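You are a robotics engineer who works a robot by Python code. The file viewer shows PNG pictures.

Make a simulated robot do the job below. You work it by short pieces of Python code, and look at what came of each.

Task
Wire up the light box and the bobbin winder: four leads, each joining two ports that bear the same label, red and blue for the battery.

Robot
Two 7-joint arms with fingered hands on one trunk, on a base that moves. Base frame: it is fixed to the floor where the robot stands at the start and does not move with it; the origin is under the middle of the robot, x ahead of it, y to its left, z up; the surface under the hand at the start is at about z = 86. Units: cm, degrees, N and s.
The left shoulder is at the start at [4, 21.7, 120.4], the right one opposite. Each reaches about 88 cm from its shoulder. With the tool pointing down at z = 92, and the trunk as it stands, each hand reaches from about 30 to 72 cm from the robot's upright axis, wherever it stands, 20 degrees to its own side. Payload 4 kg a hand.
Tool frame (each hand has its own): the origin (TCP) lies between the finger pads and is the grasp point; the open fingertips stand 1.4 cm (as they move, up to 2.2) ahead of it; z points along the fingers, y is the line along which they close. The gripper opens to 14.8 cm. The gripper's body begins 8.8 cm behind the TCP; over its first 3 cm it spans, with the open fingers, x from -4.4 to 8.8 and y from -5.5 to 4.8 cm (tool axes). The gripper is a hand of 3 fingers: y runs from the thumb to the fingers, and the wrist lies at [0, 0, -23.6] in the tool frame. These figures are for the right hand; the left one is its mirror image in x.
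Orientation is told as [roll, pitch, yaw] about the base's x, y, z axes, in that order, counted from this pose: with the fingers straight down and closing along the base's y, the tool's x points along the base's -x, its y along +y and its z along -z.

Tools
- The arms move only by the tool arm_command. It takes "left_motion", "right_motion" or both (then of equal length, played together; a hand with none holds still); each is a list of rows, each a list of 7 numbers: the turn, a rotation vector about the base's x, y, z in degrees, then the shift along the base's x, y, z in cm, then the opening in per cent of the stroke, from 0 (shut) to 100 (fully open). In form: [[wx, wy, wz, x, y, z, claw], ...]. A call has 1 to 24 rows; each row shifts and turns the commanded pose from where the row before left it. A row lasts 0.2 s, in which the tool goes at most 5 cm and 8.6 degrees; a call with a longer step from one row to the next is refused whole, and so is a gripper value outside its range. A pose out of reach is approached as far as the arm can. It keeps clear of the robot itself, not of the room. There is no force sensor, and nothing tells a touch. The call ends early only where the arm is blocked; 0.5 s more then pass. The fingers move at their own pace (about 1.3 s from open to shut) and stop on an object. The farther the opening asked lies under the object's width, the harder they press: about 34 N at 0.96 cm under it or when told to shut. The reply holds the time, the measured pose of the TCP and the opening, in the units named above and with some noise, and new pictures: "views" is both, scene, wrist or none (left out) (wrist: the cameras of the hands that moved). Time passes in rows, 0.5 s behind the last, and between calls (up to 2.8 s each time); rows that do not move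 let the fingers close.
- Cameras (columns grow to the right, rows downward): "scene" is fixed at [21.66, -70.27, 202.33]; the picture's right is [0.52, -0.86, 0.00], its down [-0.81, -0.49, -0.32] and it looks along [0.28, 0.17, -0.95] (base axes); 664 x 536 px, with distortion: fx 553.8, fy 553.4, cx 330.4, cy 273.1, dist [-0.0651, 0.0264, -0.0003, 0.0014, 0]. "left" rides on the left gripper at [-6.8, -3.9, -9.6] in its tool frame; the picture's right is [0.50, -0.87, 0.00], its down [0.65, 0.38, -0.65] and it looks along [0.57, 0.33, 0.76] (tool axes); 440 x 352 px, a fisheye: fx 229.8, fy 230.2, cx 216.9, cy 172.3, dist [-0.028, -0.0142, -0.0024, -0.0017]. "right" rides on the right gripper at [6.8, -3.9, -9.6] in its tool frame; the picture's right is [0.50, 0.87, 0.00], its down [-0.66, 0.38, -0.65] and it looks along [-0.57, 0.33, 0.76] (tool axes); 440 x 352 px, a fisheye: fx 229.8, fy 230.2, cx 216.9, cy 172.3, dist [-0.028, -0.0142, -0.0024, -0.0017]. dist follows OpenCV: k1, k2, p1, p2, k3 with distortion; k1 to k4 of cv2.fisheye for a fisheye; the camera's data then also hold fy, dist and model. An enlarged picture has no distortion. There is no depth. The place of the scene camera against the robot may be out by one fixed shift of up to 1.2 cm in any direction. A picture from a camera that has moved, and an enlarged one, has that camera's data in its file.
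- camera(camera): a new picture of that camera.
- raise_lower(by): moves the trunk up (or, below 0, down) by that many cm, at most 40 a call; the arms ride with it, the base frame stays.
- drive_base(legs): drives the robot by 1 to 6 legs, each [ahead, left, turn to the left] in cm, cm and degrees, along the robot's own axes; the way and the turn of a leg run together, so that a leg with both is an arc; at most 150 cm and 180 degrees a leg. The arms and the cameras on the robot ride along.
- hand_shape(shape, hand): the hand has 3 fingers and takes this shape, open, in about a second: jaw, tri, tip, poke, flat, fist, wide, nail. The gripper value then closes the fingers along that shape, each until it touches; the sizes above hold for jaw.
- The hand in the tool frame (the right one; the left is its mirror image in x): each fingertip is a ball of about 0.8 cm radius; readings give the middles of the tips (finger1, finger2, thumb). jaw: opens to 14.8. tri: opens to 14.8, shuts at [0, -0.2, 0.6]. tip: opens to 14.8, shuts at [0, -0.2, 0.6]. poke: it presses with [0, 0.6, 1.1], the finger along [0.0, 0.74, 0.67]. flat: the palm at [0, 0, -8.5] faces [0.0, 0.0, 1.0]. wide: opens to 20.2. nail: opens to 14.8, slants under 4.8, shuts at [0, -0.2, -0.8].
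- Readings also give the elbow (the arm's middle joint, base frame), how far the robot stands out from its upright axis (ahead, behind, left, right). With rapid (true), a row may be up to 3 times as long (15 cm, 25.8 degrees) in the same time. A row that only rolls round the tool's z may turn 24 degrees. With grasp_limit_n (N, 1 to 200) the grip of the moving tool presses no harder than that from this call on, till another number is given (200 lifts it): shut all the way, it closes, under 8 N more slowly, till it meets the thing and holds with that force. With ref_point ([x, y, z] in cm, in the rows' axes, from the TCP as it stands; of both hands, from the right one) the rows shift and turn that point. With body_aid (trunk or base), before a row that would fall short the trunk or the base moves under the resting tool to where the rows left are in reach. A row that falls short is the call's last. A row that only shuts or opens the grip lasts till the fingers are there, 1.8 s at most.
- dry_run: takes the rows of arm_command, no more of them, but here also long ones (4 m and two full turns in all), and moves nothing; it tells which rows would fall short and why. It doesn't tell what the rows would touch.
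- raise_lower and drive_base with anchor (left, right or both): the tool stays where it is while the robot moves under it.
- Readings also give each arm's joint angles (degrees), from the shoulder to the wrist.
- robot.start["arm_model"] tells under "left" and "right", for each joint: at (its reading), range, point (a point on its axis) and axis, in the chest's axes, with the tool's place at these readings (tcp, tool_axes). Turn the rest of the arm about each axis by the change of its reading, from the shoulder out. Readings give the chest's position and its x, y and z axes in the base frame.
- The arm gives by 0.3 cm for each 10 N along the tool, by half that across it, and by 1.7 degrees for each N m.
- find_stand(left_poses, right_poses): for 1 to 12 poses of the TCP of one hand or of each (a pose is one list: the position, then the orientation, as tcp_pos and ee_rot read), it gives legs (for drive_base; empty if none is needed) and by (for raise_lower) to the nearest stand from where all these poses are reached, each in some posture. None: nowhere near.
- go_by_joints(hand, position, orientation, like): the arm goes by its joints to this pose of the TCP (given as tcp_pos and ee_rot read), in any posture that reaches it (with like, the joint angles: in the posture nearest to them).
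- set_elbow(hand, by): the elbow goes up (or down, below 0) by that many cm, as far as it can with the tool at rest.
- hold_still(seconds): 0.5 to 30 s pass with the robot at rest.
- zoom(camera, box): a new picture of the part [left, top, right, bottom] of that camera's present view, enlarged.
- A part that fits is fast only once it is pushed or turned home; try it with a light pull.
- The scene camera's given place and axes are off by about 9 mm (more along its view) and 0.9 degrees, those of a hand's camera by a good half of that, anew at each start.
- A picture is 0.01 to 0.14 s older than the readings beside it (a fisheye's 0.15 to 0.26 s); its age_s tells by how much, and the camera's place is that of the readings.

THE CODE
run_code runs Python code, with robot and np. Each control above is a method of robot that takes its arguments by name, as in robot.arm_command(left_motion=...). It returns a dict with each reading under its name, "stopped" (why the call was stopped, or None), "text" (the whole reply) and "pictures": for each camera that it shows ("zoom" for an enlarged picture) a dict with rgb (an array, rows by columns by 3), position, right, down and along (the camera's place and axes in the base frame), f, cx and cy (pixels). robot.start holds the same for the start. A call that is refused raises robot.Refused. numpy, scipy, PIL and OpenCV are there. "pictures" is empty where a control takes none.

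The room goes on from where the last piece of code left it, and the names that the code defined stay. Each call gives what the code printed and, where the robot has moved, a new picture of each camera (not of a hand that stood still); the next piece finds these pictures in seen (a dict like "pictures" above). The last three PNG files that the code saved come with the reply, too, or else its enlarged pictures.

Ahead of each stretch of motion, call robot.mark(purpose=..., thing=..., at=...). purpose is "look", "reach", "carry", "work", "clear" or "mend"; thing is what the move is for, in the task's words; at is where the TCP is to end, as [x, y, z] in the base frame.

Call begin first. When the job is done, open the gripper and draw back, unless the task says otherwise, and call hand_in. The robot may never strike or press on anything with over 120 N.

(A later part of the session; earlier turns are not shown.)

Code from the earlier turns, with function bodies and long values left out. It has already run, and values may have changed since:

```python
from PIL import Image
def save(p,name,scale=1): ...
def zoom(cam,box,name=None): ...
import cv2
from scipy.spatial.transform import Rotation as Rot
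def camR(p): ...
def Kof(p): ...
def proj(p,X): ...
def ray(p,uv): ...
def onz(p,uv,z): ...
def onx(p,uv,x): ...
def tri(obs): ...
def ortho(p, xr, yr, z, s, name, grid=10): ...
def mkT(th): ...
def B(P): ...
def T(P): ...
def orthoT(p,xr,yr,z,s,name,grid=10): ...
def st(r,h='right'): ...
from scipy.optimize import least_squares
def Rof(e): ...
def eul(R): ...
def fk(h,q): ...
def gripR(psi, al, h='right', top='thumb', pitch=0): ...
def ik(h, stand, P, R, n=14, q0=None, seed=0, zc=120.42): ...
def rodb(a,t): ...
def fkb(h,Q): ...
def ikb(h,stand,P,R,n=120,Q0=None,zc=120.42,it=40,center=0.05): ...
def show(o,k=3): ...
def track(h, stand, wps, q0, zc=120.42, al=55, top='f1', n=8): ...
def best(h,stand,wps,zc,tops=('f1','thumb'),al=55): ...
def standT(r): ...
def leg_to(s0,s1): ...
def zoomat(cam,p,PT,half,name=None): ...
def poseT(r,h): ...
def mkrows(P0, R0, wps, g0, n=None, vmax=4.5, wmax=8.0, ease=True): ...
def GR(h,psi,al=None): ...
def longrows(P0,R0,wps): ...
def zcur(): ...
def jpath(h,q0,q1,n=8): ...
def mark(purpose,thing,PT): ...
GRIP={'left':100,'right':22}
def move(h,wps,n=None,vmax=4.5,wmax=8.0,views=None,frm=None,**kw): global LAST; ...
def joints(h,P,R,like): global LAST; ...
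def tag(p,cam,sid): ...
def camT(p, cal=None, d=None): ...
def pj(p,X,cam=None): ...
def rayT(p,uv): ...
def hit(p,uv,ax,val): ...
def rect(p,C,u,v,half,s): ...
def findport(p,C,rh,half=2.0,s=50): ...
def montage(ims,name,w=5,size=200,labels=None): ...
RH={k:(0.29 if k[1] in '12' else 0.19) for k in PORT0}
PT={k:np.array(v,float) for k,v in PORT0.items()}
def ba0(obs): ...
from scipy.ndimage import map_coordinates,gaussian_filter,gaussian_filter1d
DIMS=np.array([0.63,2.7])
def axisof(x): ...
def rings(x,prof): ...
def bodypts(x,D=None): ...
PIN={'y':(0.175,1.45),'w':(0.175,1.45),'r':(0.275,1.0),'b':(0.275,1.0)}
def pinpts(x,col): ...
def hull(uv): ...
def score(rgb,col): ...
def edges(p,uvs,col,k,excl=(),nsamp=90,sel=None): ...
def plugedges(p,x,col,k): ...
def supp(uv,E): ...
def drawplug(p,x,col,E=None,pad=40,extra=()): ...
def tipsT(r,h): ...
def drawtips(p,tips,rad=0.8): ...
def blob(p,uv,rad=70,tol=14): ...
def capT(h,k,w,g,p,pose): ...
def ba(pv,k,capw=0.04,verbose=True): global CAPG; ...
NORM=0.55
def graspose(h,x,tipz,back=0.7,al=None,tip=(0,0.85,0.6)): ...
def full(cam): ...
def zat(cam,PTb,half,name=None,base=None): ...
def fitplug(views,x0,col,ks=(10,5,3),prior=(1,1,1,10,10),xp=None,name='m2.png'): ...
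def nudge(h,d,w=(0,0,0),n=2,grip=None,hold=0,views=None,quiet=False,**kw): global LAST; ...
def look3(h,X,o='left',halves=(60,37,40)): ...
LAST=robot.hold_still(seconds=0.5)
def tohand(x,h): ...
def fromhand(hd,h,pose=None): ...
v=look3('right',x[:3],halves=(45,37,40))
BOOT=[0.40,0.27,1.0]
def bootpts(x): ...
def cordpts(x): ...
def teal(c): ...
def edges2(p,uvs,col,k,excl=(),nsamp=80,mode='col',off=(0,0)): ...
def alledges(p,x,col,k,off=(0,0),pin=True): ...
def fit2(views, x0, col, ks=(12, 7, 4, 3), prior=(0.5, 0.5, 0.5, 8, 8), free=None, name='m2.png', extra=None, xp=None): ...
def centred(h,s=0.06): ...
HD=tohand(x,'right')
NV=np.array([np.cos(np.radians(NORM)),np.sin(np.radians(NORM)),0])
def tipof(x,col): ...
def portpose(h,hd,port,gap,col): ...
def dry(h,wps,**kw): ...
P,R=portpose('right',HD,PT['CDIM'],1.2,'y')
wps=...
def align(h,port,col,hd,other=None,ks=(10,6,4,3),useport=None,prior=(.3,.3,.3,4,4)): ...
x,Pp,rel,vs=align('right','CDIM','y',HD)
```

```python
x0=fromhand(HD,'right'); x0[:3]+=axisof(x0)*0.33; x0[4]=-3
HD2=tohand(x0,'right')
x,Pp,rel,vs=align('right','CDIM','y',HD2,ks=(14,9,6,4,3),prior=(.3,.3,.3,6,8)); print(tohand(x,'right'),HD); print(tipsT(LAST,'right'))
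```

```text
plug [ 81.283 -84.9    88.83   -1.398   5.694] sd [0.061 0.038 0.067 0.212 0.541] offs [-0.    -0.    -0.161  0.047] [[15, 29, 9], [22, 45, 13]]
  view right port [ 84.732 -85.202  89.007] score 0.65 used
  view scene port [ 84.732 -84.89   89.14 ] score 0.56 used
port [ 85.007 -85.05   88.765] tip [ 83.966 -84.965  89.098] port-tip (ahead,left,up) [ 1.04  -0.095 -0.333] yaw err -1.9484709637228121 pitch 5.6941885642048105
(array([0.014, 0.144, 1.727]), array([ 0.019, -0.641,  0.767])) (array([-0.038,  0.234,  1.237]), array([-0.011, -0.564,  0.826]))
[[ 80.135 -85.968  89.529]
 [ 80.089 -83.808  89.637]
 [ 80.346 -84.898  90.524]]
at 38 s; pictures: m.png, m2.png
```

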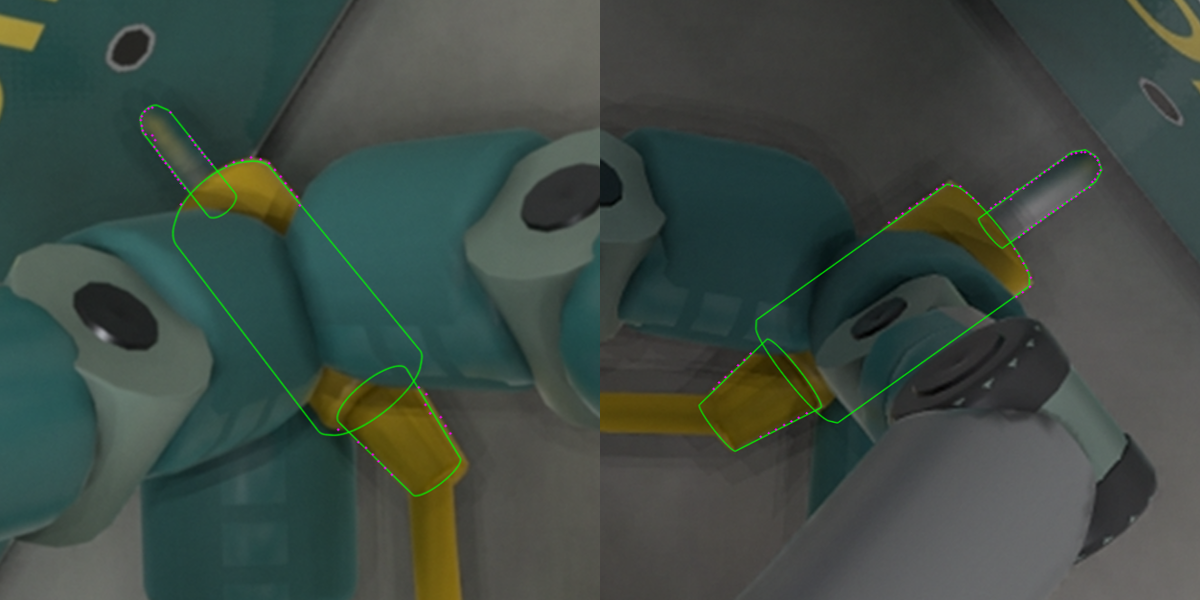

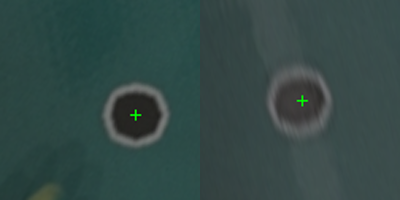

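```python
def align(h,port,col,hd,other=None,ks=(10,6,4,3),useport=None,prior=(.3,.3,.3,5,6),vs=None,cs=0.06):
    x0=fromhand(hd,h); C=(x0[:3]+tipof(x0,col))/2
    if vs is None:
        w=zat(h,x0[:3]+axisof(x0)*1.0,62); s=zat('scene',C+NV*0.3,26); vs=[w,s]+([zat(other,C,36)] if other else [])
    for p in vs: p['tealbg']=port[0]=='C'
    x=fit2(vs,x0,col,ks=ks,extra=centred(h,cs),prior=prior,name=None,free=[.001]+[.3]*(len(vs)-1)); offs=fit2.offs
    A=np.zeros((3,3));b=np.zeros(3);ims=[];pim=[]
    for i,(p,of) in enumerate(zip(vs,offs)):
        uv,Pp,sc,im=findport(p,PT[port],RH[port],half=1.0,s=70); pim.append(im)
        q=dict(p);q['cx']=p['cx']+of[0];q['cy']=p['cy']+of[1]
        o,d=rayT(q,uv); M=np.eye(3)-np.outer(d,d)
        ok=sc>0.42 if useport is None else useport[i]
        if ok: A+=M/0.02**2;b+=M@o/0.02**2
        print('  view',p['cam'],'port',Pp,'score %.2f'%sc,'used' if ok else 'NOT used')
        im=drawplug(q,x,col,np.vstack(alledges(q,x,col,3)),pad=110); ims.append(im)
    Pp=np.linalg.solve(A+np.eye(3)/0.4**2,b+PT[port]/0.4**2); tip=tipof(x,col); rel=mkT(NORM).T@(Pp-tip)
    print('port',Pp,'tip',tip,'port-tip (ahead,left,up)',rel,'yaw err %.1f pitch %.1f'%(x[3]-NORM,x[4])); print('inhand',tohand(x,h))
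    montage(ims,'m.png',w=len(ims),size=600); montage(pim,'m2.png',w=len(pim),size=200)
    return x,Pp,rel,vs
def step(h,x,col,target,n=3,turn=1.0,hold=0,**kw):
    # turn the plug onto the port's axis and put its tip at target
    P,R=poseT(LAST,h); d=axisof(x); ax=np.cross(d,NV); w=ax/np.linalg.norm(ax)*np.arcsin(np.linalg.norm(ax))*turn
    Q=Rot.from_rotvec(w).as_matrix(); Pn=np.array(target)-Q@(tipof(x,col)-P)
    return nudge(h,Pn-P,np.degrees(w),n=n,hold=hold,**kw)
x,Pp,rel,vs=align('right','CDIM','y',tohand(x,'right'),ks=(6,4,3,3),vs=vs); HD=tohand(x,'right')
mark('work','yellow lead',poseT(LAST,'right')[0]+NV*2.4)
step('right',x,'y',Pp-NV*0.35,n=3)
x,Pp,rel,vs=align('right','CDIM','y',HD)
```

```text
plug [ 81.374 -84.862  88.719  -1.184   6.59 ] sd [0.067 0.045 0.08  0.266 0.589] offs [-0.    -0.    -0.163  0.142] [[20, 30, 12], [22, 48, 14]]
  view right port [ 84.732 -85.202  89.007] score 0.65 used
  view scene port [ 84.732 -84.89   89.14 ] score 0.56 used
port [ 85.102 -85.004  88.672] tip [ 84.053 -84.917  89.028] port-tip (ahead,left,up) [ 1.049 -0.098 -0.356] yaw err -1.7 pitch 6.6
inhand (array([-0.025,  0.185,  1.865]), array([ 0.016, -0.653,  0.757]))
t 39.5 stopped None right tcp [39.99, -110.49, 90.06] T [ 80.88  -85.239  90.06 ] rot [-48.8, 0.3, 68.1] w 1.27
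   tips [[0.93, 0.21, 0.29], [-1.04, 0.1, 0.38], [-0.05, -0.55, 0.14]] q [88.5, 40.2, -116.8, 108.3, 36.1, -51.5, -80.5] elbow [  45.1   -103.304  118.39 ]
   asked [ 0.83  -0.212  0.111] went [ 0.944 -0.362  0.14 ] turn [-0.285  6.997  1.973]
plug [ 82.161 -85.151  88.825   0.525   0.46 ] sd [0.052 0.044 0.083 0.313 0.792] offs [-0.     0.    -0.164  0.133] [[21, 12, 6], [16, 27, 12]]
  view right port [ 84.732 -85.203  89.201] score 0.62 used
  view scene port [ 84.732 -84.887  89.139] score 0.56 used
port [ 85.051 -84.971  88.81 ] tip [ 84.858 -85.126  88.847] port-tip (ahead,left,up) [ 0.195  0.153 -0.037] yaw err -0.0 pitch 0.5
inhand (array([-0.057,  0.084,  1.779]), array([ 0.021, -0.664,  0.747]))
at 40 s; pictures: scene, right, m.png, m2.png
```

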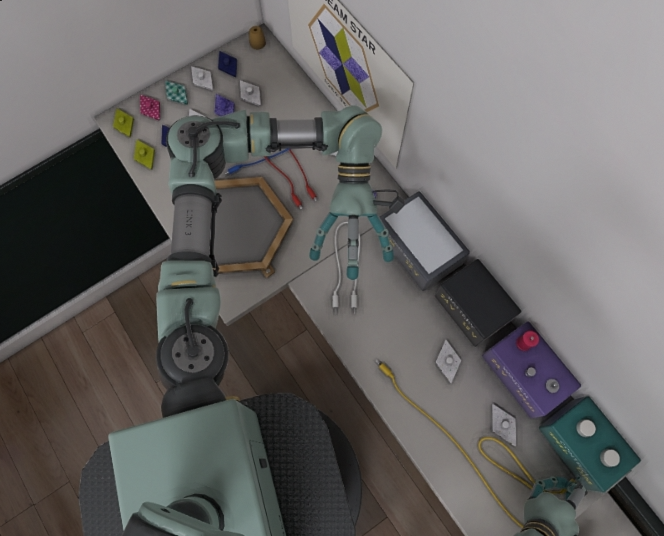

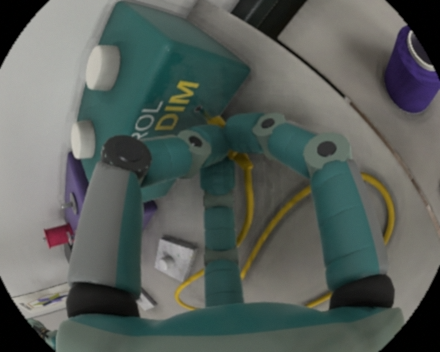

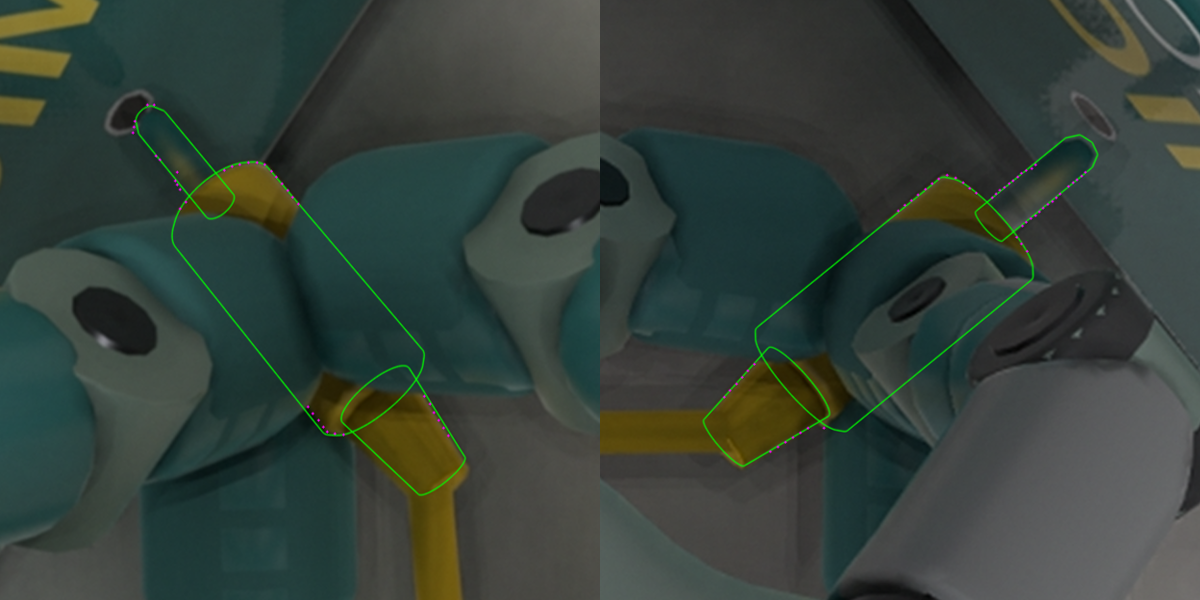

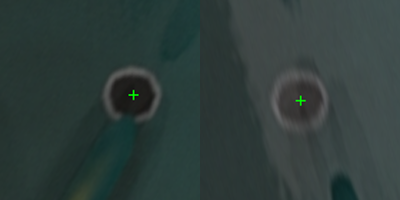

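```python
HD=tohand(x,'right')
def rows_(h,ds,grip=None,**kw):
    global LAST
    if grip is not None: GRIP[h]=grip
    P0,Rc=poseT(LAST,h)
    LAST=robot.arm_command(**{h+'_motion':[[0,0,0,*[float(v) for v in B(mkT(NORM)@np.array(d[:3],float))],GRIP[h] if len(d)<4 else d[3]] for d in ds]},**kw)
    if len(ds[-1])>3: GRIP[h]=ds[-1][3]
    st(LAST,h); P1,R1_=poseT(LAST,h); print('   asked',np.sum([d[:3] for d in ds],0),'went',mkT(NORM).T@(P1-P0),'turn',Rot.from_matrix(R1_@Rc.T).as_rotvec(degrees=True))
rows_('right',[(0,0.16,-0.03),(0.15,0,0),(0.25,0,0),(0.3,0,0)])
x,Pp,rel,vs=align('right','CDIM','y',HD)
```

```text
t 40.8 stopped None right tcp [40.48, -110.51, 89.9] T [ 81.337 -85.061  89.9  ] rot [-48.9, 0.3, 68.1] w 1.27
   tips [[0.93, 0.21, 0.29], [-1.04, 0.1, 0.38], [-0.05, -0.55, 0.14]] q [88.3, 39.4, -116.6, 107.1, 36.3, -51.2, -80.5] elbow [  45.357 -103.094  118.56 ]
   asked [ 0.7   0.16 -0.03] went [ 0.459  0.173 -0.16 ] turn [ 0.003 -0.1    0.001]
plug [ 82.686 -84.981  88.713   0.121   2.316] sd [0.053 0.045 0.083 0.241 0.666] offs [-0.     0.    -0.164  0.089] [[21, 12, 0], [16, 27, 12]]
  view right port [ 84.732 -85.256  89.216] score 0.59 used
  view scene port [ 84.732 -84.86   89.156] score 0.45 used
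port [ 85.055 -84.998  88.774] tip [ 85.381 -84.975  88.822] port-tip (ahead,left,up) [-0.326 -0.02  -0.048] yaw err -0.4 pitch 2.3
inhand (array([-0.046,  0.006,  1.798]), array([ 0.028, -0.687,  0.726]))
at 41 s; pictures: scene, right, m.png, m2.png
```

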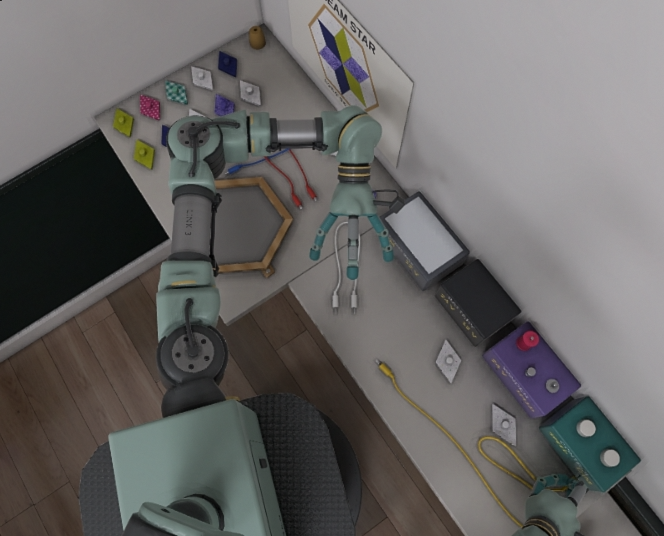

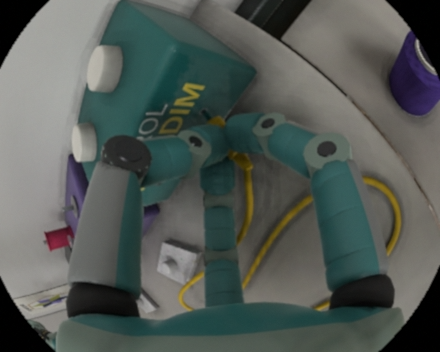

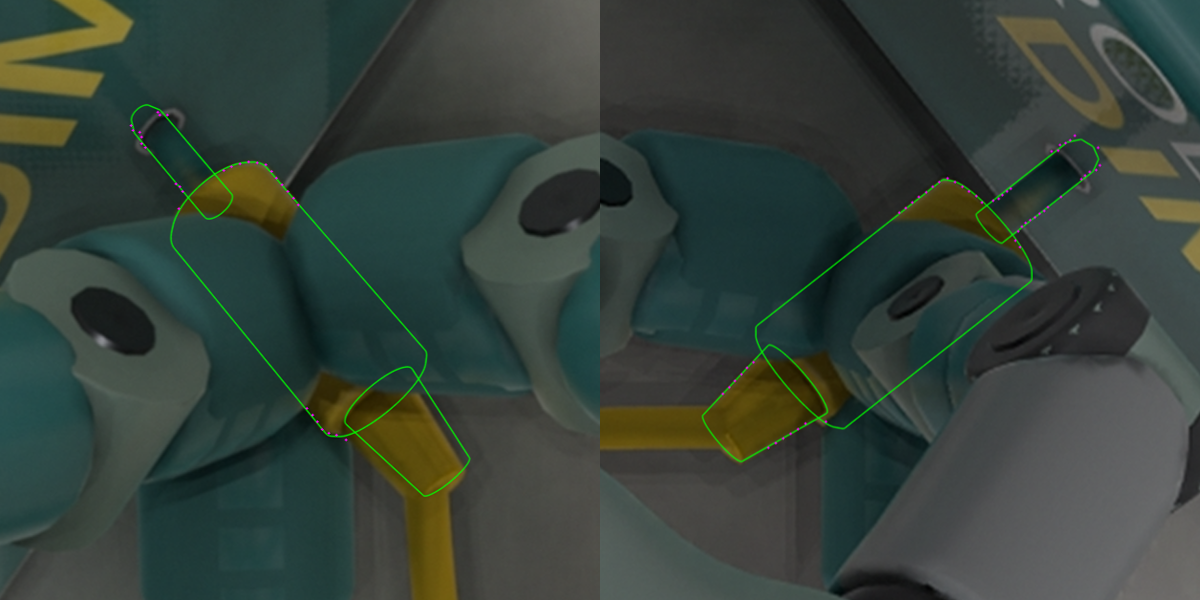

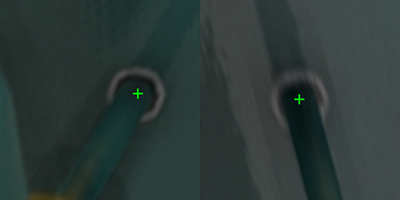

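```python
HD=tohand(x,'right')
rows_('right',[(0.3,0,0.04),(0.35,0,0.03),(0.35,0,0),(0.3,0,0)])
def seat(h,port,col,depth=None,views=None,name='m.png'):
    # fit the plug against the port as seen in the scene picture (and a hand picture)
    L=DIMS[1]; x0=np.r_[PT[port]-NV*(L/2+(0.1 if depth is None else depth)),NORM,0]
    vs=views or [zat('scene',x0[:3]+NV*0.6,24)]+([zat(h,x0[:3]+NV*0.5,62)] if h else [])
    ims=[]
    for p in vs:
        im,_=rect(p,PT[port]-NV*1.6,(0,-1,0),(-1,0,0),3.0,100); im=np.clip(im*1.5,0,255).astype(np.uint8)
        if p['cam']=='scene':
            for d in (0,):
                v=int(300-160); cv2.line(im,(150,v),(225,v),(0,255,0),1); cv2.line(im,(375,v),(450,v),(0,255,0),1)
        ims.append(im if p['cam']=='scene' else np.clip(p['rgb']*1.5,0,255).astype(np.uint8))
    montage(ims,name,w=len(ims),size=600); return vs
vs=seat('right','CDIM','y')
```

```text
t 41.9 stopped None right tcp [41.48, -111.03, 90.0] T [ 82.461 -85.137  90.   ] rot [-48.7, 0.2, 68.1] w 1.2
   tips [[1.08, 0.11, 0.41], [-1.05, 0.16, 0.44], [-0.04, -0.43, 0.2]] q [88.8, 37.9, -116.9, 104.3, 37.5, -49.2, -82.0] elbow [  46.285 -102.47   118.79 ]
   asked [1.3  0.   0.07] went [ 1.124 -0.087  0.1  ] turn [ 0.094  0.203 -0.001]
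at 42 s; pictures: scene, right, m.png
```

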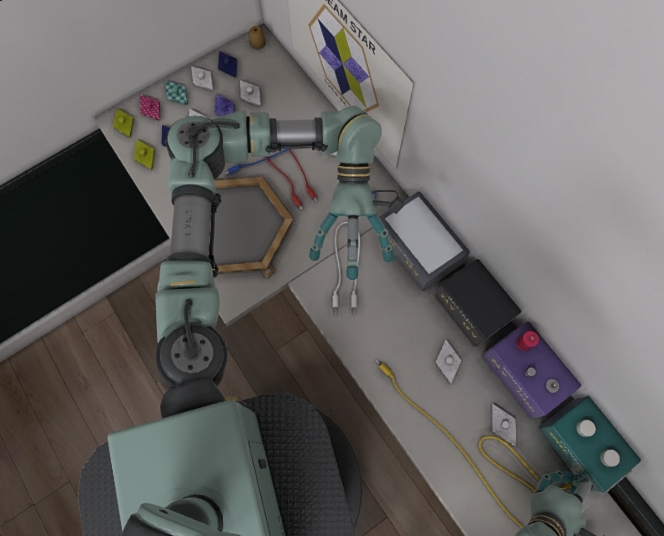

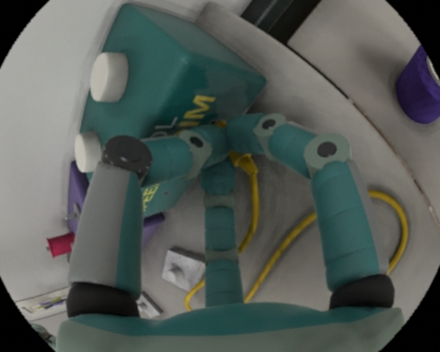

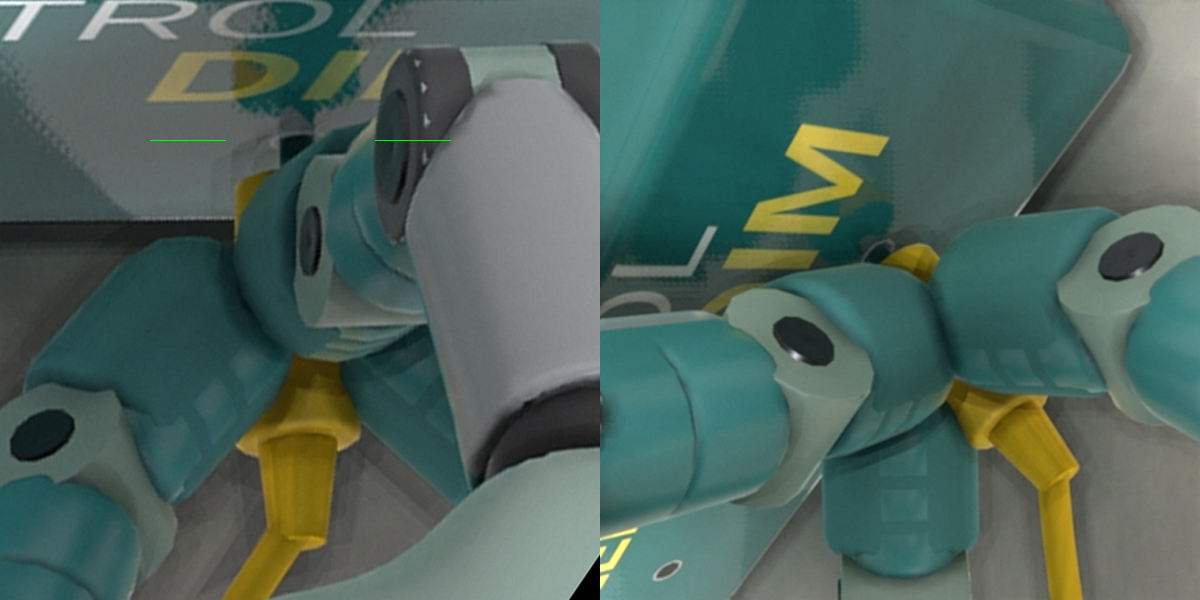

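```python
def regrip_pose(h,Pp,gap,al=62,rear=0.55,below=0.15):
    R=GR(h,NORM,al); c=np.array(Pp)-NV*(gap+DIMS[1]-rear)-[0,0,below]
    return c-R@np.array([0,0.78,0.6]),R
Pp=np.array([85.055,-85.03,88.79])
P,R=regrip_pose('right',Pp,0.4); print(P,poseT(LAST,'right')[0])
mark('work','yellow lead',P)
P0,Rc=poseT(LAST,'right'); GRIP['right']=15
rows=[[0,0,0,0,0,0,15]]+mkrows(P0,Rc,[(P,R,15)],15,n=3)
print(robot.dry_run(right_motion=rows)['text'])
LAST=robot.arm_command(right_motion=rows); st(LAST); print(tipsT(LAST,'right'))
x0=np.r_[Pp-NV*(0.4+1.3),NORM,0]
vs=[zat('right',x0[:3],62),zat('scene',x0[:3],26)]
for p in vs: p['tealbg']=True
x=fit2(vs,x0,'y',free=[.001,.3],extra=centred('right',0.15),name='m.png')
print(tipsT(LAST,'right')-x[:3])
```

```text
[ 82.447 -85.055  89.61 ] [ 82.461 -85.137  90.   ]
every row is in reach
right fingertips at the last pose, as now bent (base frame): [[41.6, -112.0, 89.4], [42.4, -110.2, 89.4], [42.2, -111.2, 90.1]]
t 43.7 stopped None right tcp [41.64, -110.86, 89.77] T [ 82.54  -84.917  89.77 ] rot [-62.1, 0.1, 67.0] w 2.2
   tips [[1.63, 0.98, 0.62], [-1.62, 0.93, 0.6], [0.0, -1.9, 0.61]] q [75.3, 41.5, -107.3, 106.4, 12.7, -54.3, -70.7] elbow [  43.209 -103.498  112.25 ]
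[[ 82.646 -86.548  88.617]
 [ 82.618 -83.298  88.665]
 [ 83.968 -84.9    91.164]]
plug [ 83.332 -85.039  89.081   0.759   1.781] sd [0.057 0.043 0.063 0.243 0.475] offs [ 0.    -0.    -0.205  0.026] [[72, 5, 11], [51, 4, 12]]
[[-0.686 -1.51  -0.465]
 [-0.714  1.74  -0.417]
 [ 0.636  0.139  2.082]]
at 44 s; pictures: scene, right, m.png
```

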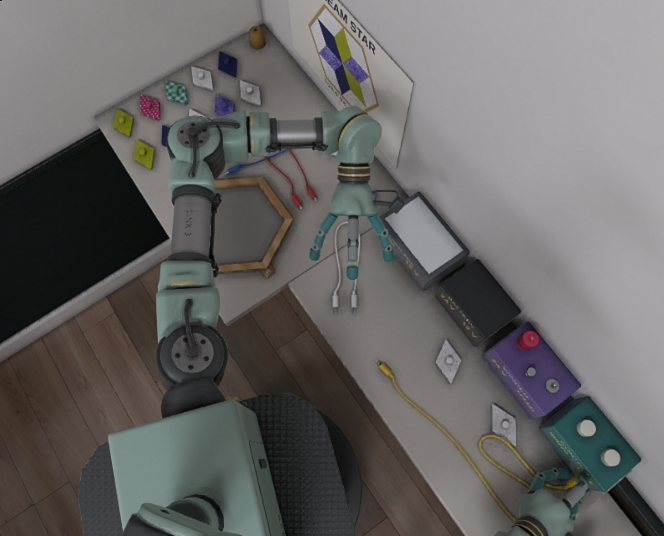

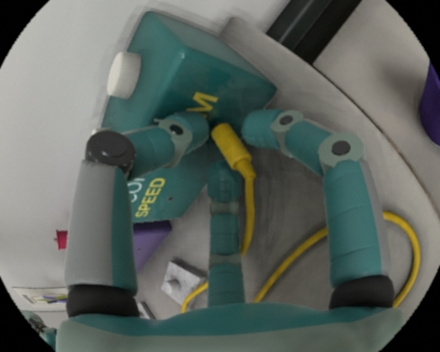

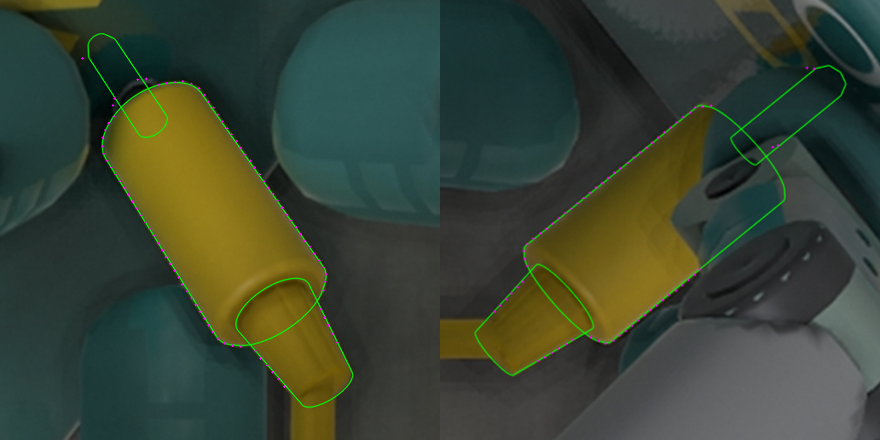

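```python
HD=tohand(x,'right')
rows_('right',[(0,-0.1,0.05,12),(0,0,0,0)],grasp_limit_n=22); print(tipsT(LAST,'right'))
vs=[zat('right',x[:3],62),zat('scene',x[:3],26)]
for p in vs: p['tealbg']=True
x=fit2(vs,x,'y',free=[.001,.3],extra=centred('right',0.1),name='m2.png')
print(tipsT(LAST,'right')-x[:3]); seat('right','CDIM','y',views=vs[::-1])
```

```text
t 45.1 stopped None right tcp [41.73, -111.18, 89.72] T [ 82.751 -85.175  89.72 ] rot [-62.3, 0.0, 67.0] w 1.39
   tips [[1.14, 0.12, 0.29], [-0.93, 0.27, 0.29], [-0.01, -0.36, -0.01]] q [75.4, 41.5, -107.2, 106.2, 12.7, -54.0, -70.7] elbow [  43.209 -103.498  112.25 ]
   asked [ 0.   -0.1   0.05] went [ 0.208 -0.259 -0.05 ] turn [ 0.102 -0.199  0.   ]
[[ 82.964 -86.312  89.479]
 [ 82.872 -84.243  89.346]
 [ 82.909 -85.163  90.043]]
plug [ 83.193 -85.245  89.04    1.402   1.097] sd [0.257 0.078 0.146 0.617 2.118] offs [-0.     0.    -0.218 -0.197] [[1, 0, 1], [24, 20, 12]]
[[-0.229 -1.068  0.439]
 [-0.32   1.002  0.306]
 [-0.284  0.082  1.003]]
at 45 s; pictures: scene, right, m2.png, m.png
```

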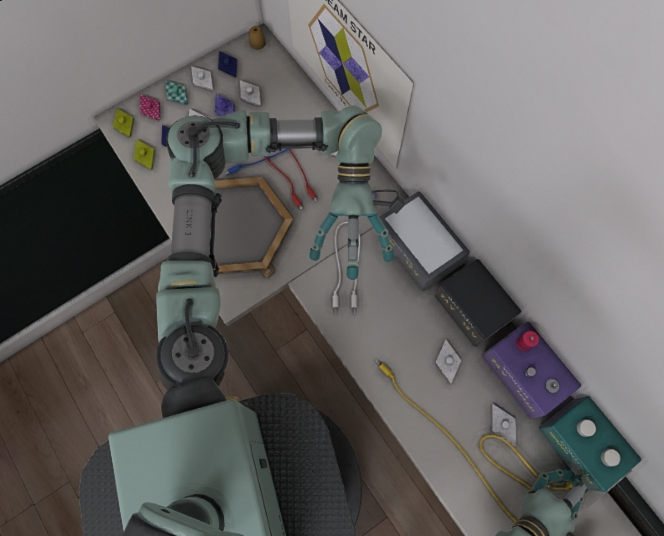

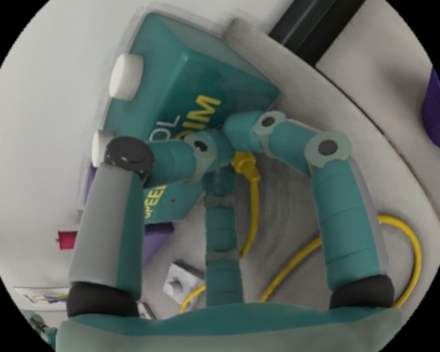

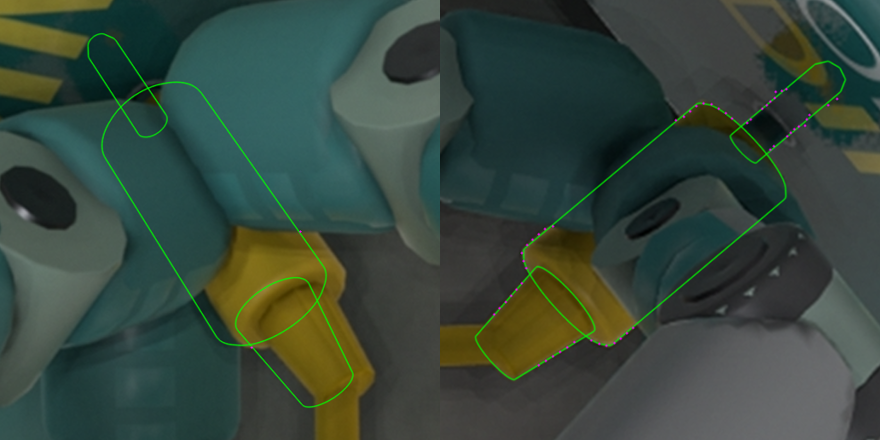

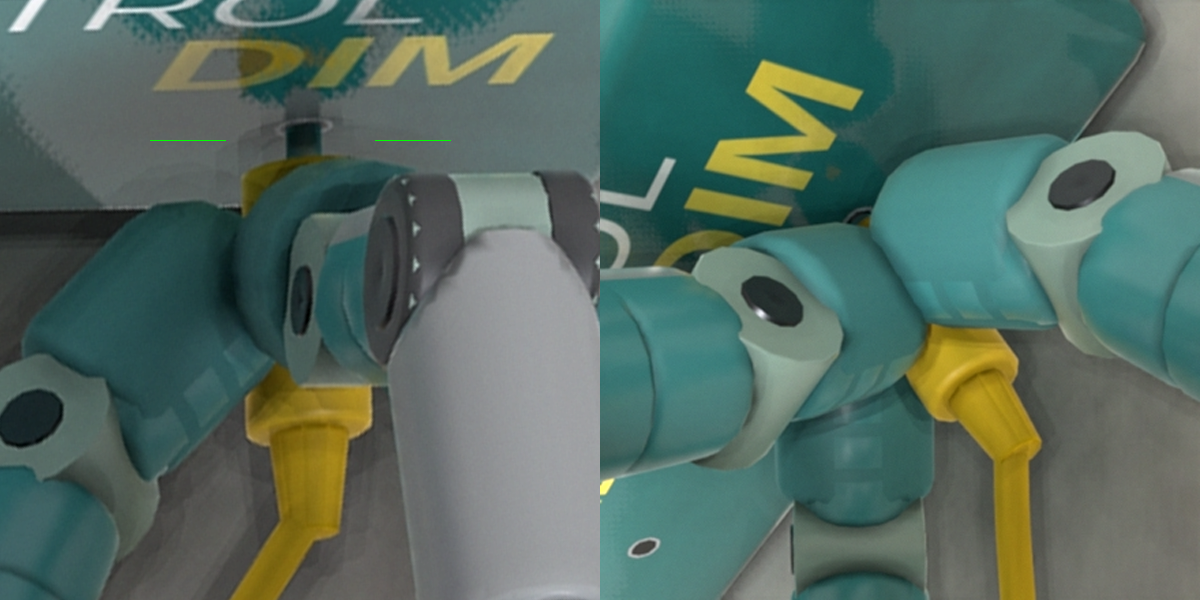

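```python
rows_('right',[(0.25,0.03,0),(0.3,0,0),(0.25,0,0)]); print(tipsT(LAST,'right'))
vs=seat('right','CDIM','y')
```

```text
t 46.4 stopped None right tcp [42.54, -111.23, 90.07] T [ 83.513 -84.896  90.07 ] rot [-62.6, -0.1, 67.3] w 0.43
   tips [[0.97, -0.01, 0.63], [-1.03, 0.28, 0.66], [0.0, -0.79, 0.36]] q [75.8, 40.7, -107.1, 104.9, 12.7, -53.0, -71.0] elbow [  43.657 -103.149  112.46 ]
   asked [0.8  0.03 0.  ] went [0.765 0.271 0.35 ] turn [ 0.104 -0.299  0.3  ]
[[ 84.092 -85.857  89.787]
 [ 83.954 -83.858  89.519]
 [ 84.196 -84.886  90.606]]
at 46 s; pictures: scene, right, m.png
```

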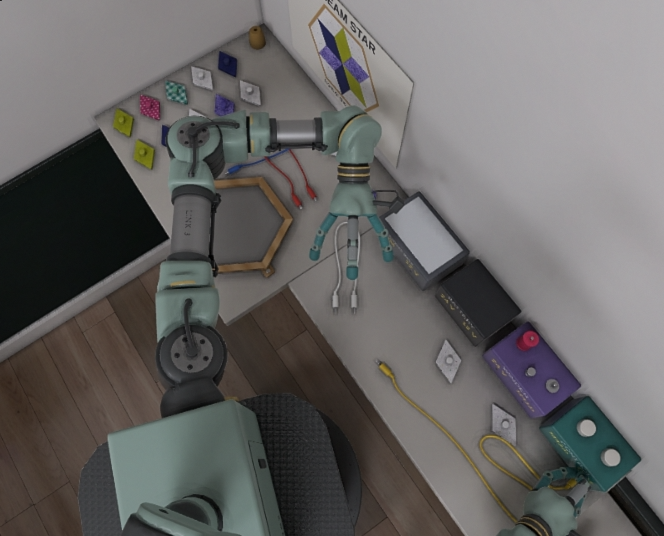

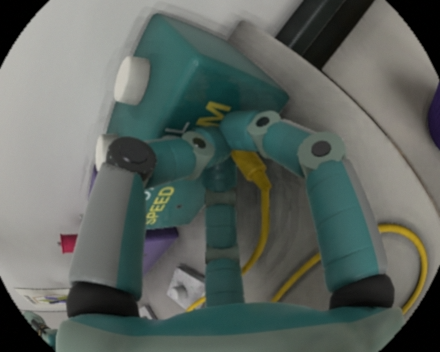

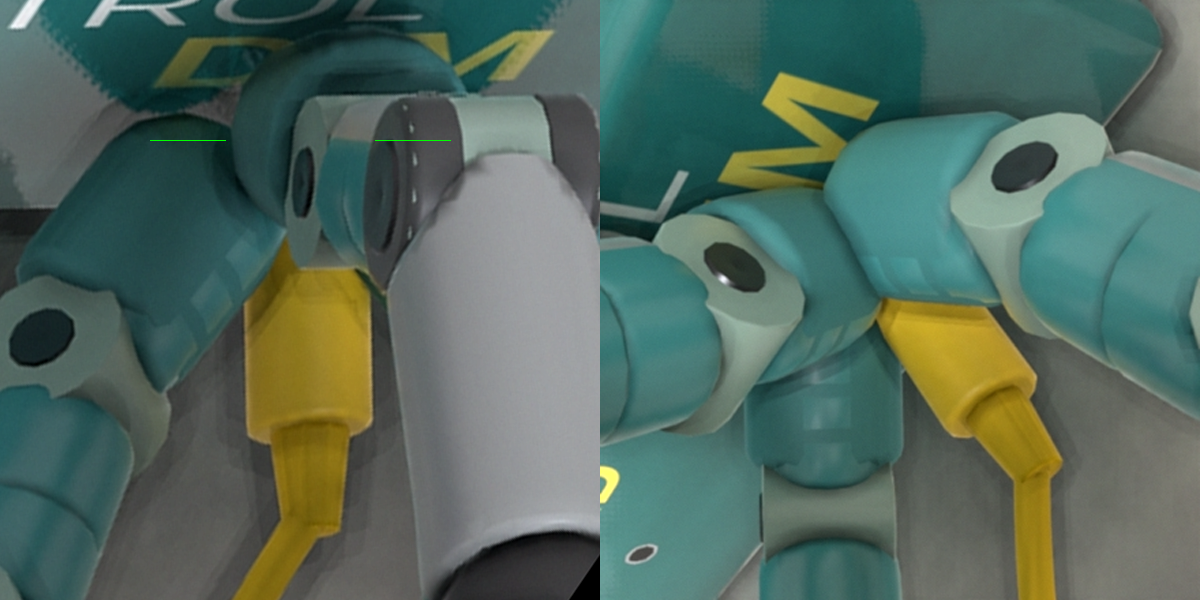

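```python
def behind_pose(h,rearpt,al=66,back=1.0,below=0.33):
    R=GR(h,NORM,al); c=np.array(rearpt)-NV*back-[0,0,below]
    return c-R@np.array([0,0.6,0.6]),R
P,R=behind_pose('right',(82.15,-85.02,89.12)); print(P)
mark('mend','yellow lead',P)
P0,Rc=poseT(LAST,'right'); P0=P0-[0,0,0.15]; GRIP['right']=16
rows=[[0,0,0,0,0,0,16]]+mkrows(P0,Rc,[(P0+[-0.6,0,-0.3],Rc,16),(P,R,16)],16,n=4)
LAST=robot.arm_command(right_motion=rows,grasp_limit_n=6); st(LAST); print(tipsT(LAST,'right'))
x0=np.r_[83.45,-85.04,89.08,NORM,0]
vs=[zat('right',x0[:3]-NV*0.5,62),zat('scene',x0[:3],26)]
for p in vs: p['tealbg']=True
x=fit2(vs,x0,'y',free=[.001,.3],name='m2.png',ks=(16,10,5,3))
print(tipsT(LAST,'right')-x[:3]);seat('right','CDIM','y',views=vs[::-1])
```

```text
[ 80.846 -85.033  89.582]
t 48.9 stopped None right tcp [40.06, -110.49, 89.35] T [ 80.944 -85.211  89.35 ] rot [-65.6, 0.2, 66.7] w 2.39
   tips [[1.72, 1.03, 0.67], [-1.79, 1.03, 0.6], [-0.02, -2.01, 0.64]] q [70.8, 44.0, -105.0, 109.3, 5.5, -56.7, -67.6] elbow [  41.669 -103.919  110.49 ]
[[ 81.138 -86.934  88.141]
 [ 81.056 -83.424  88.158]
 [ 82.357 -85.178  90.916]]
plug [ 83.166 -85.304  89.014   0.805   0.774] sd [0.093 0.058 0.08  0.32  0.679] offs [ 0.    -0.    -0.22  -0.316] [[55, 1, 6], [45, 17, 8]]
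[[-2.028 -1.63  -0.872]
 [-2.11   1.879 -0.856]
 [-0.809  0.126  1.902]]
at 49 s; pictures: scene, right, m2.png, m.png
```

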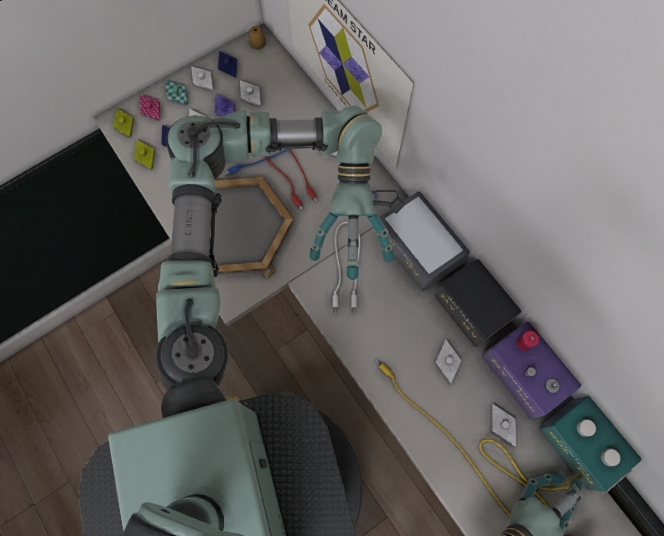

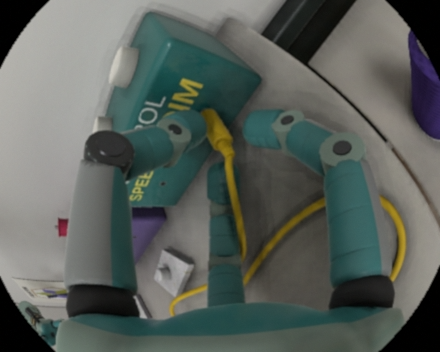

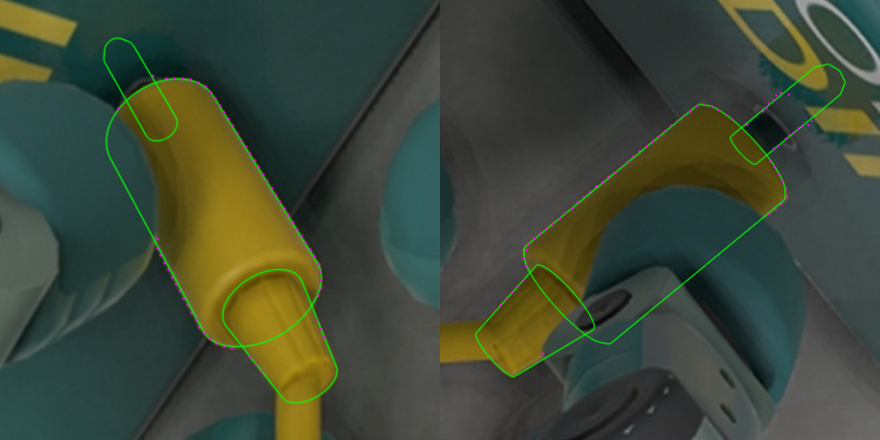

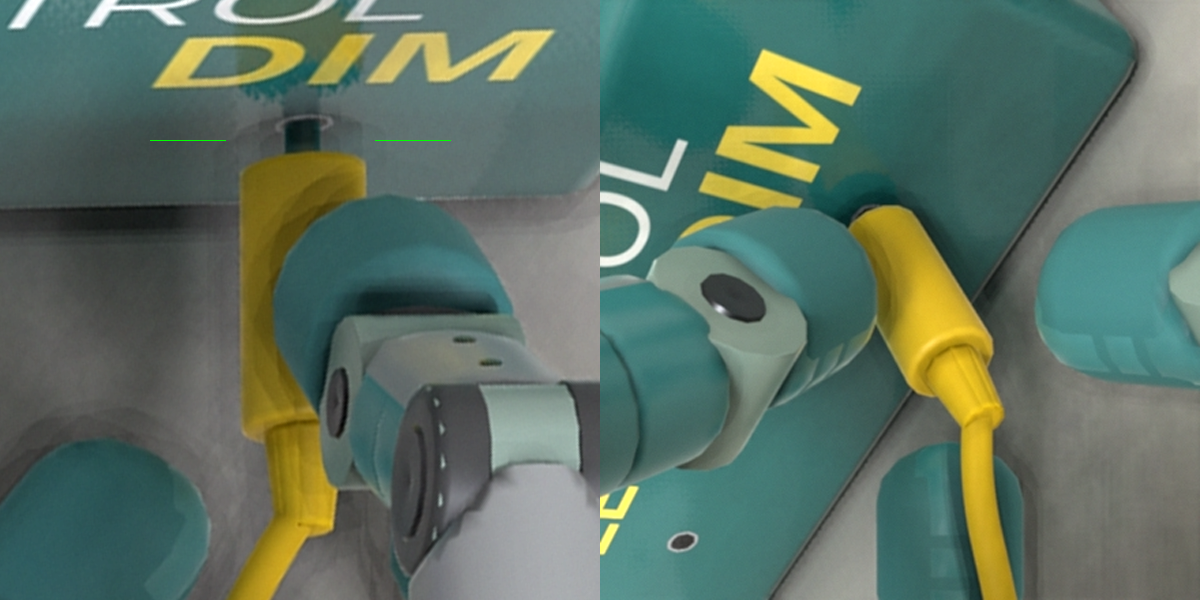

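```python
def shifted(p,of): q=dict(p);q['cx']=p['cx']+of[0];q['cy']=p['cy']+of[1];return q
t=tipsT(LAST,'right')
s2=zat('scene',x[:3]-NV*3,26)
Image.fromarray(np.hstack([cv2.resize(drawtips(vs[0],t),(536,536)),drawtips(shifted(s2,fit2.offs[1]*s2['f']/vs[1]['f']),t)])).save('m.png')
```

```text
at 50 s; pictures: m.png
```

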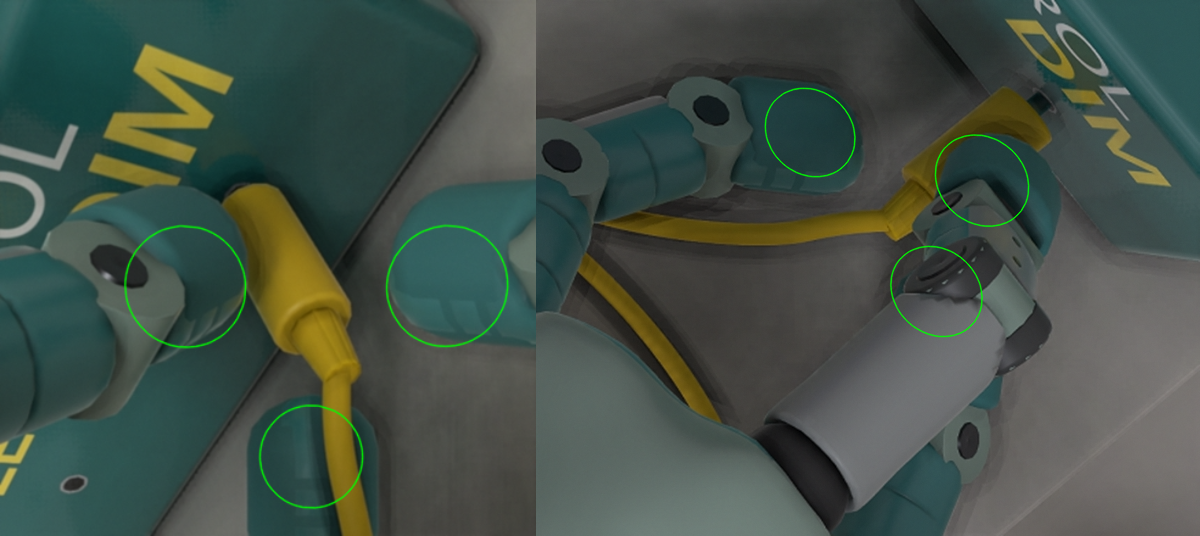

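```python
mark('work','yellow lead',poseT(LAST,'right')[0]+NV*0.9)
rows_('right',[(-0.1,0.03,0,10),(0,0,0,5),(0,0,0,5),(0.3,0,0,5),(0.3,0,0,5),(0.3,0,0,5)]); print(tipsT(LAST,'right'))
vs=seat('right','CDIM','y',depth=0.6)
```

```text
t 51.8 stopped None right tcp [40.3, -110.6, 89.29] T [ 81.208 -85.216  89.29 ] rot [-65.6, 0.2, 66.6] w 0.92
   tips [[0.88, 0.66, 0.48], [-0.98, 0.66, 0.47], [0.07, -0.91, 0.42]] q [71.0, 43.4, -105.0, 108.2, 5.8, -56.1, -67.8] elbow [  42.105 -103.893  110.49 ]
   asked [0.8  0.03 0.  ] went [ 0.264 -0.007 -0.06 ] turn [ 0.  -0.  -0.1]
[[ 81.376 -86.098  88.494]
 [ 81.36  -84.238  88.491]
 [ 81.967 -85.281  89.945]]
at 52 s; pictures: scene, right, m.png
```

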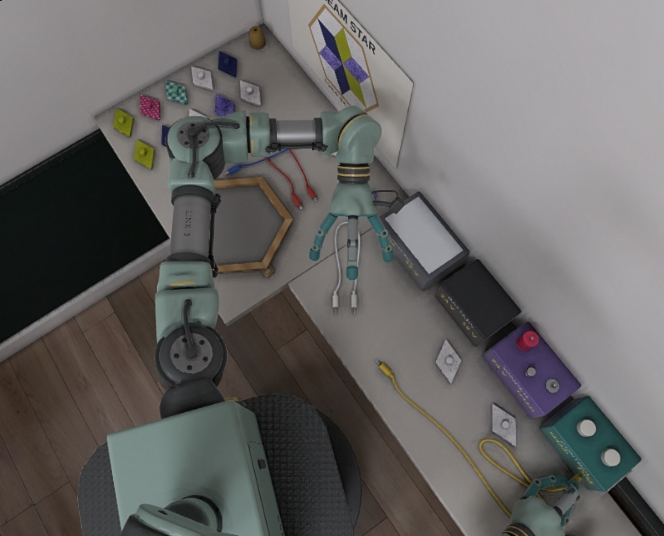

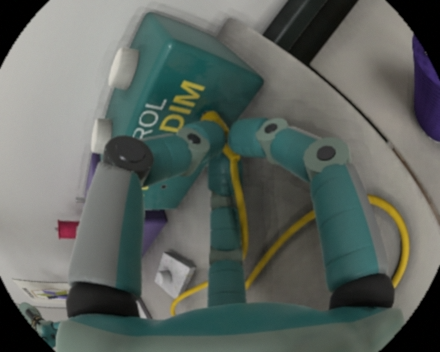

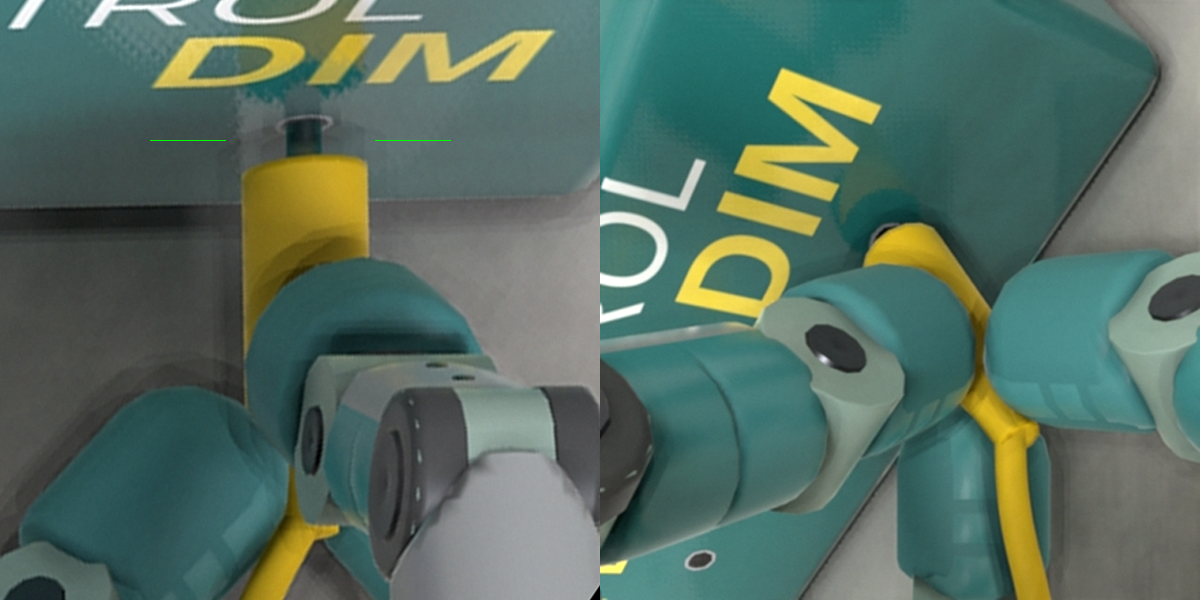

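```python
rows_('right',[(0.25,0,0),(0.25,0,0)]); print(tipsT(LAST,'right'))
vs=seat('right','CDIM','y',depth=0.6)
```

```text
t 52.8 stopped None right tcp [40.54, -110.74, 89.35] T [ 81.484 -85.248  89.35 ] rot [-65.4, -0.1, 66.6] w 1.0
   tips [[0.82, 0.66, 0.53], [-1.09, 0.69, 0.32], [-0.02, -0.75, 0.32]] q [71.1, 43.1, -105.0, 107.7, 5.9, -55.7, -67.8] elbow [  42.04  -103.845  110.31 ]
   asked [0.5 0.  0. ] went [ 0.276 -0.035  0.06 ] turn [ 0.299  0.201 -0.   ]
[[ 81.694 -86.066  88.528]
 [ 81.484 -84.157  88.591]
 [ 82.087 -85.227  89.899]]
at 53 s; pictures: scene, m.png
```

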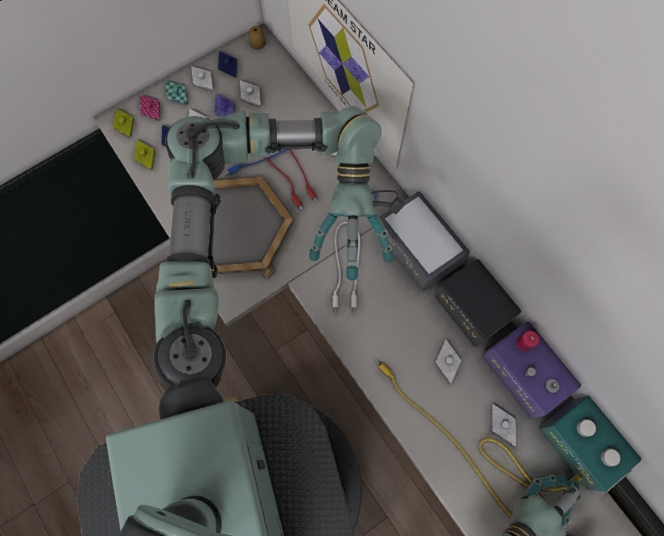

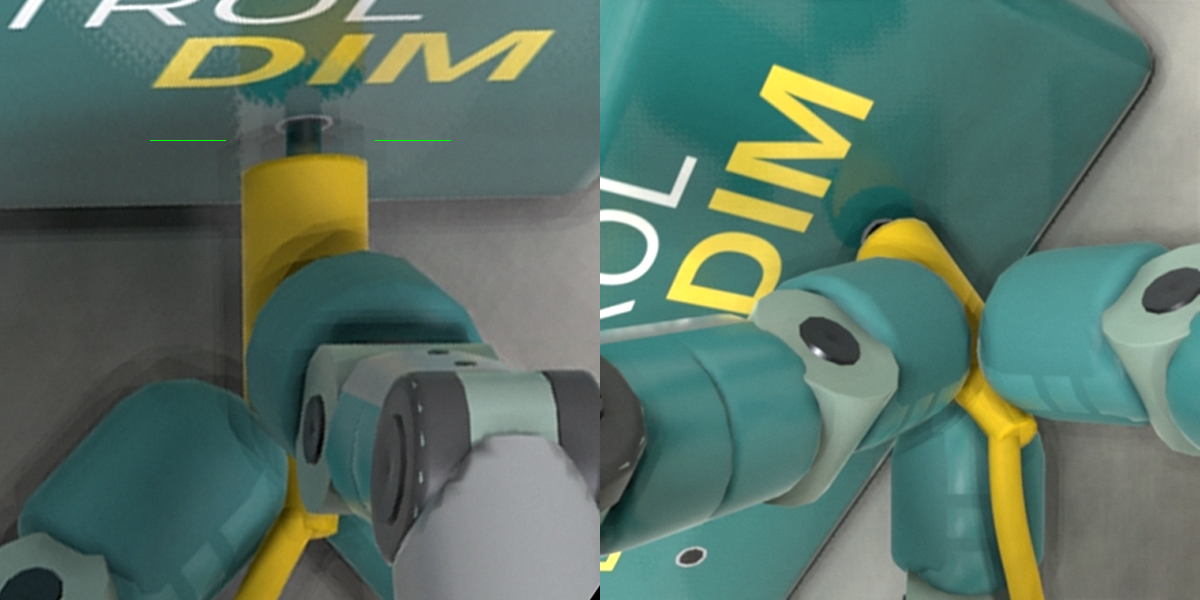

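```python
rows_('right',[(0.3,0,0),(0.3,0,0)]); print(tipsT(LAST,'right'))
vs=seat('right','CDIM','y',depth=0.6)
```

```text
t 53.6 stopped None right tcp [40.59, -110.76, 89.32] T [ 81.538 -85.246  89.32 ] rot [-65.4, -0.3, 66.7] w 1.11
   tips [[0.79, 0.7, 0.54], [-1.09, 0.69, 0.32], [-0.02, -0.81, 0.28]] q [71.2, 42.7, -104.9, 106.9, 6.1, -55.0, -68.0] elbow [  42.326 -103.85   110.65 ]
   asked [0.6 0.  0. ] went [ 0.054  0.001 -0.03 ] turn [0.2   0.001 0.1  ]
[[ 81.742 -86.031  88.455]
 [ 81.536 -84.152  88.565]
 [ 82.129 -85.226  89.94 ]]
at 54 s; pictures: scene, m.png
```

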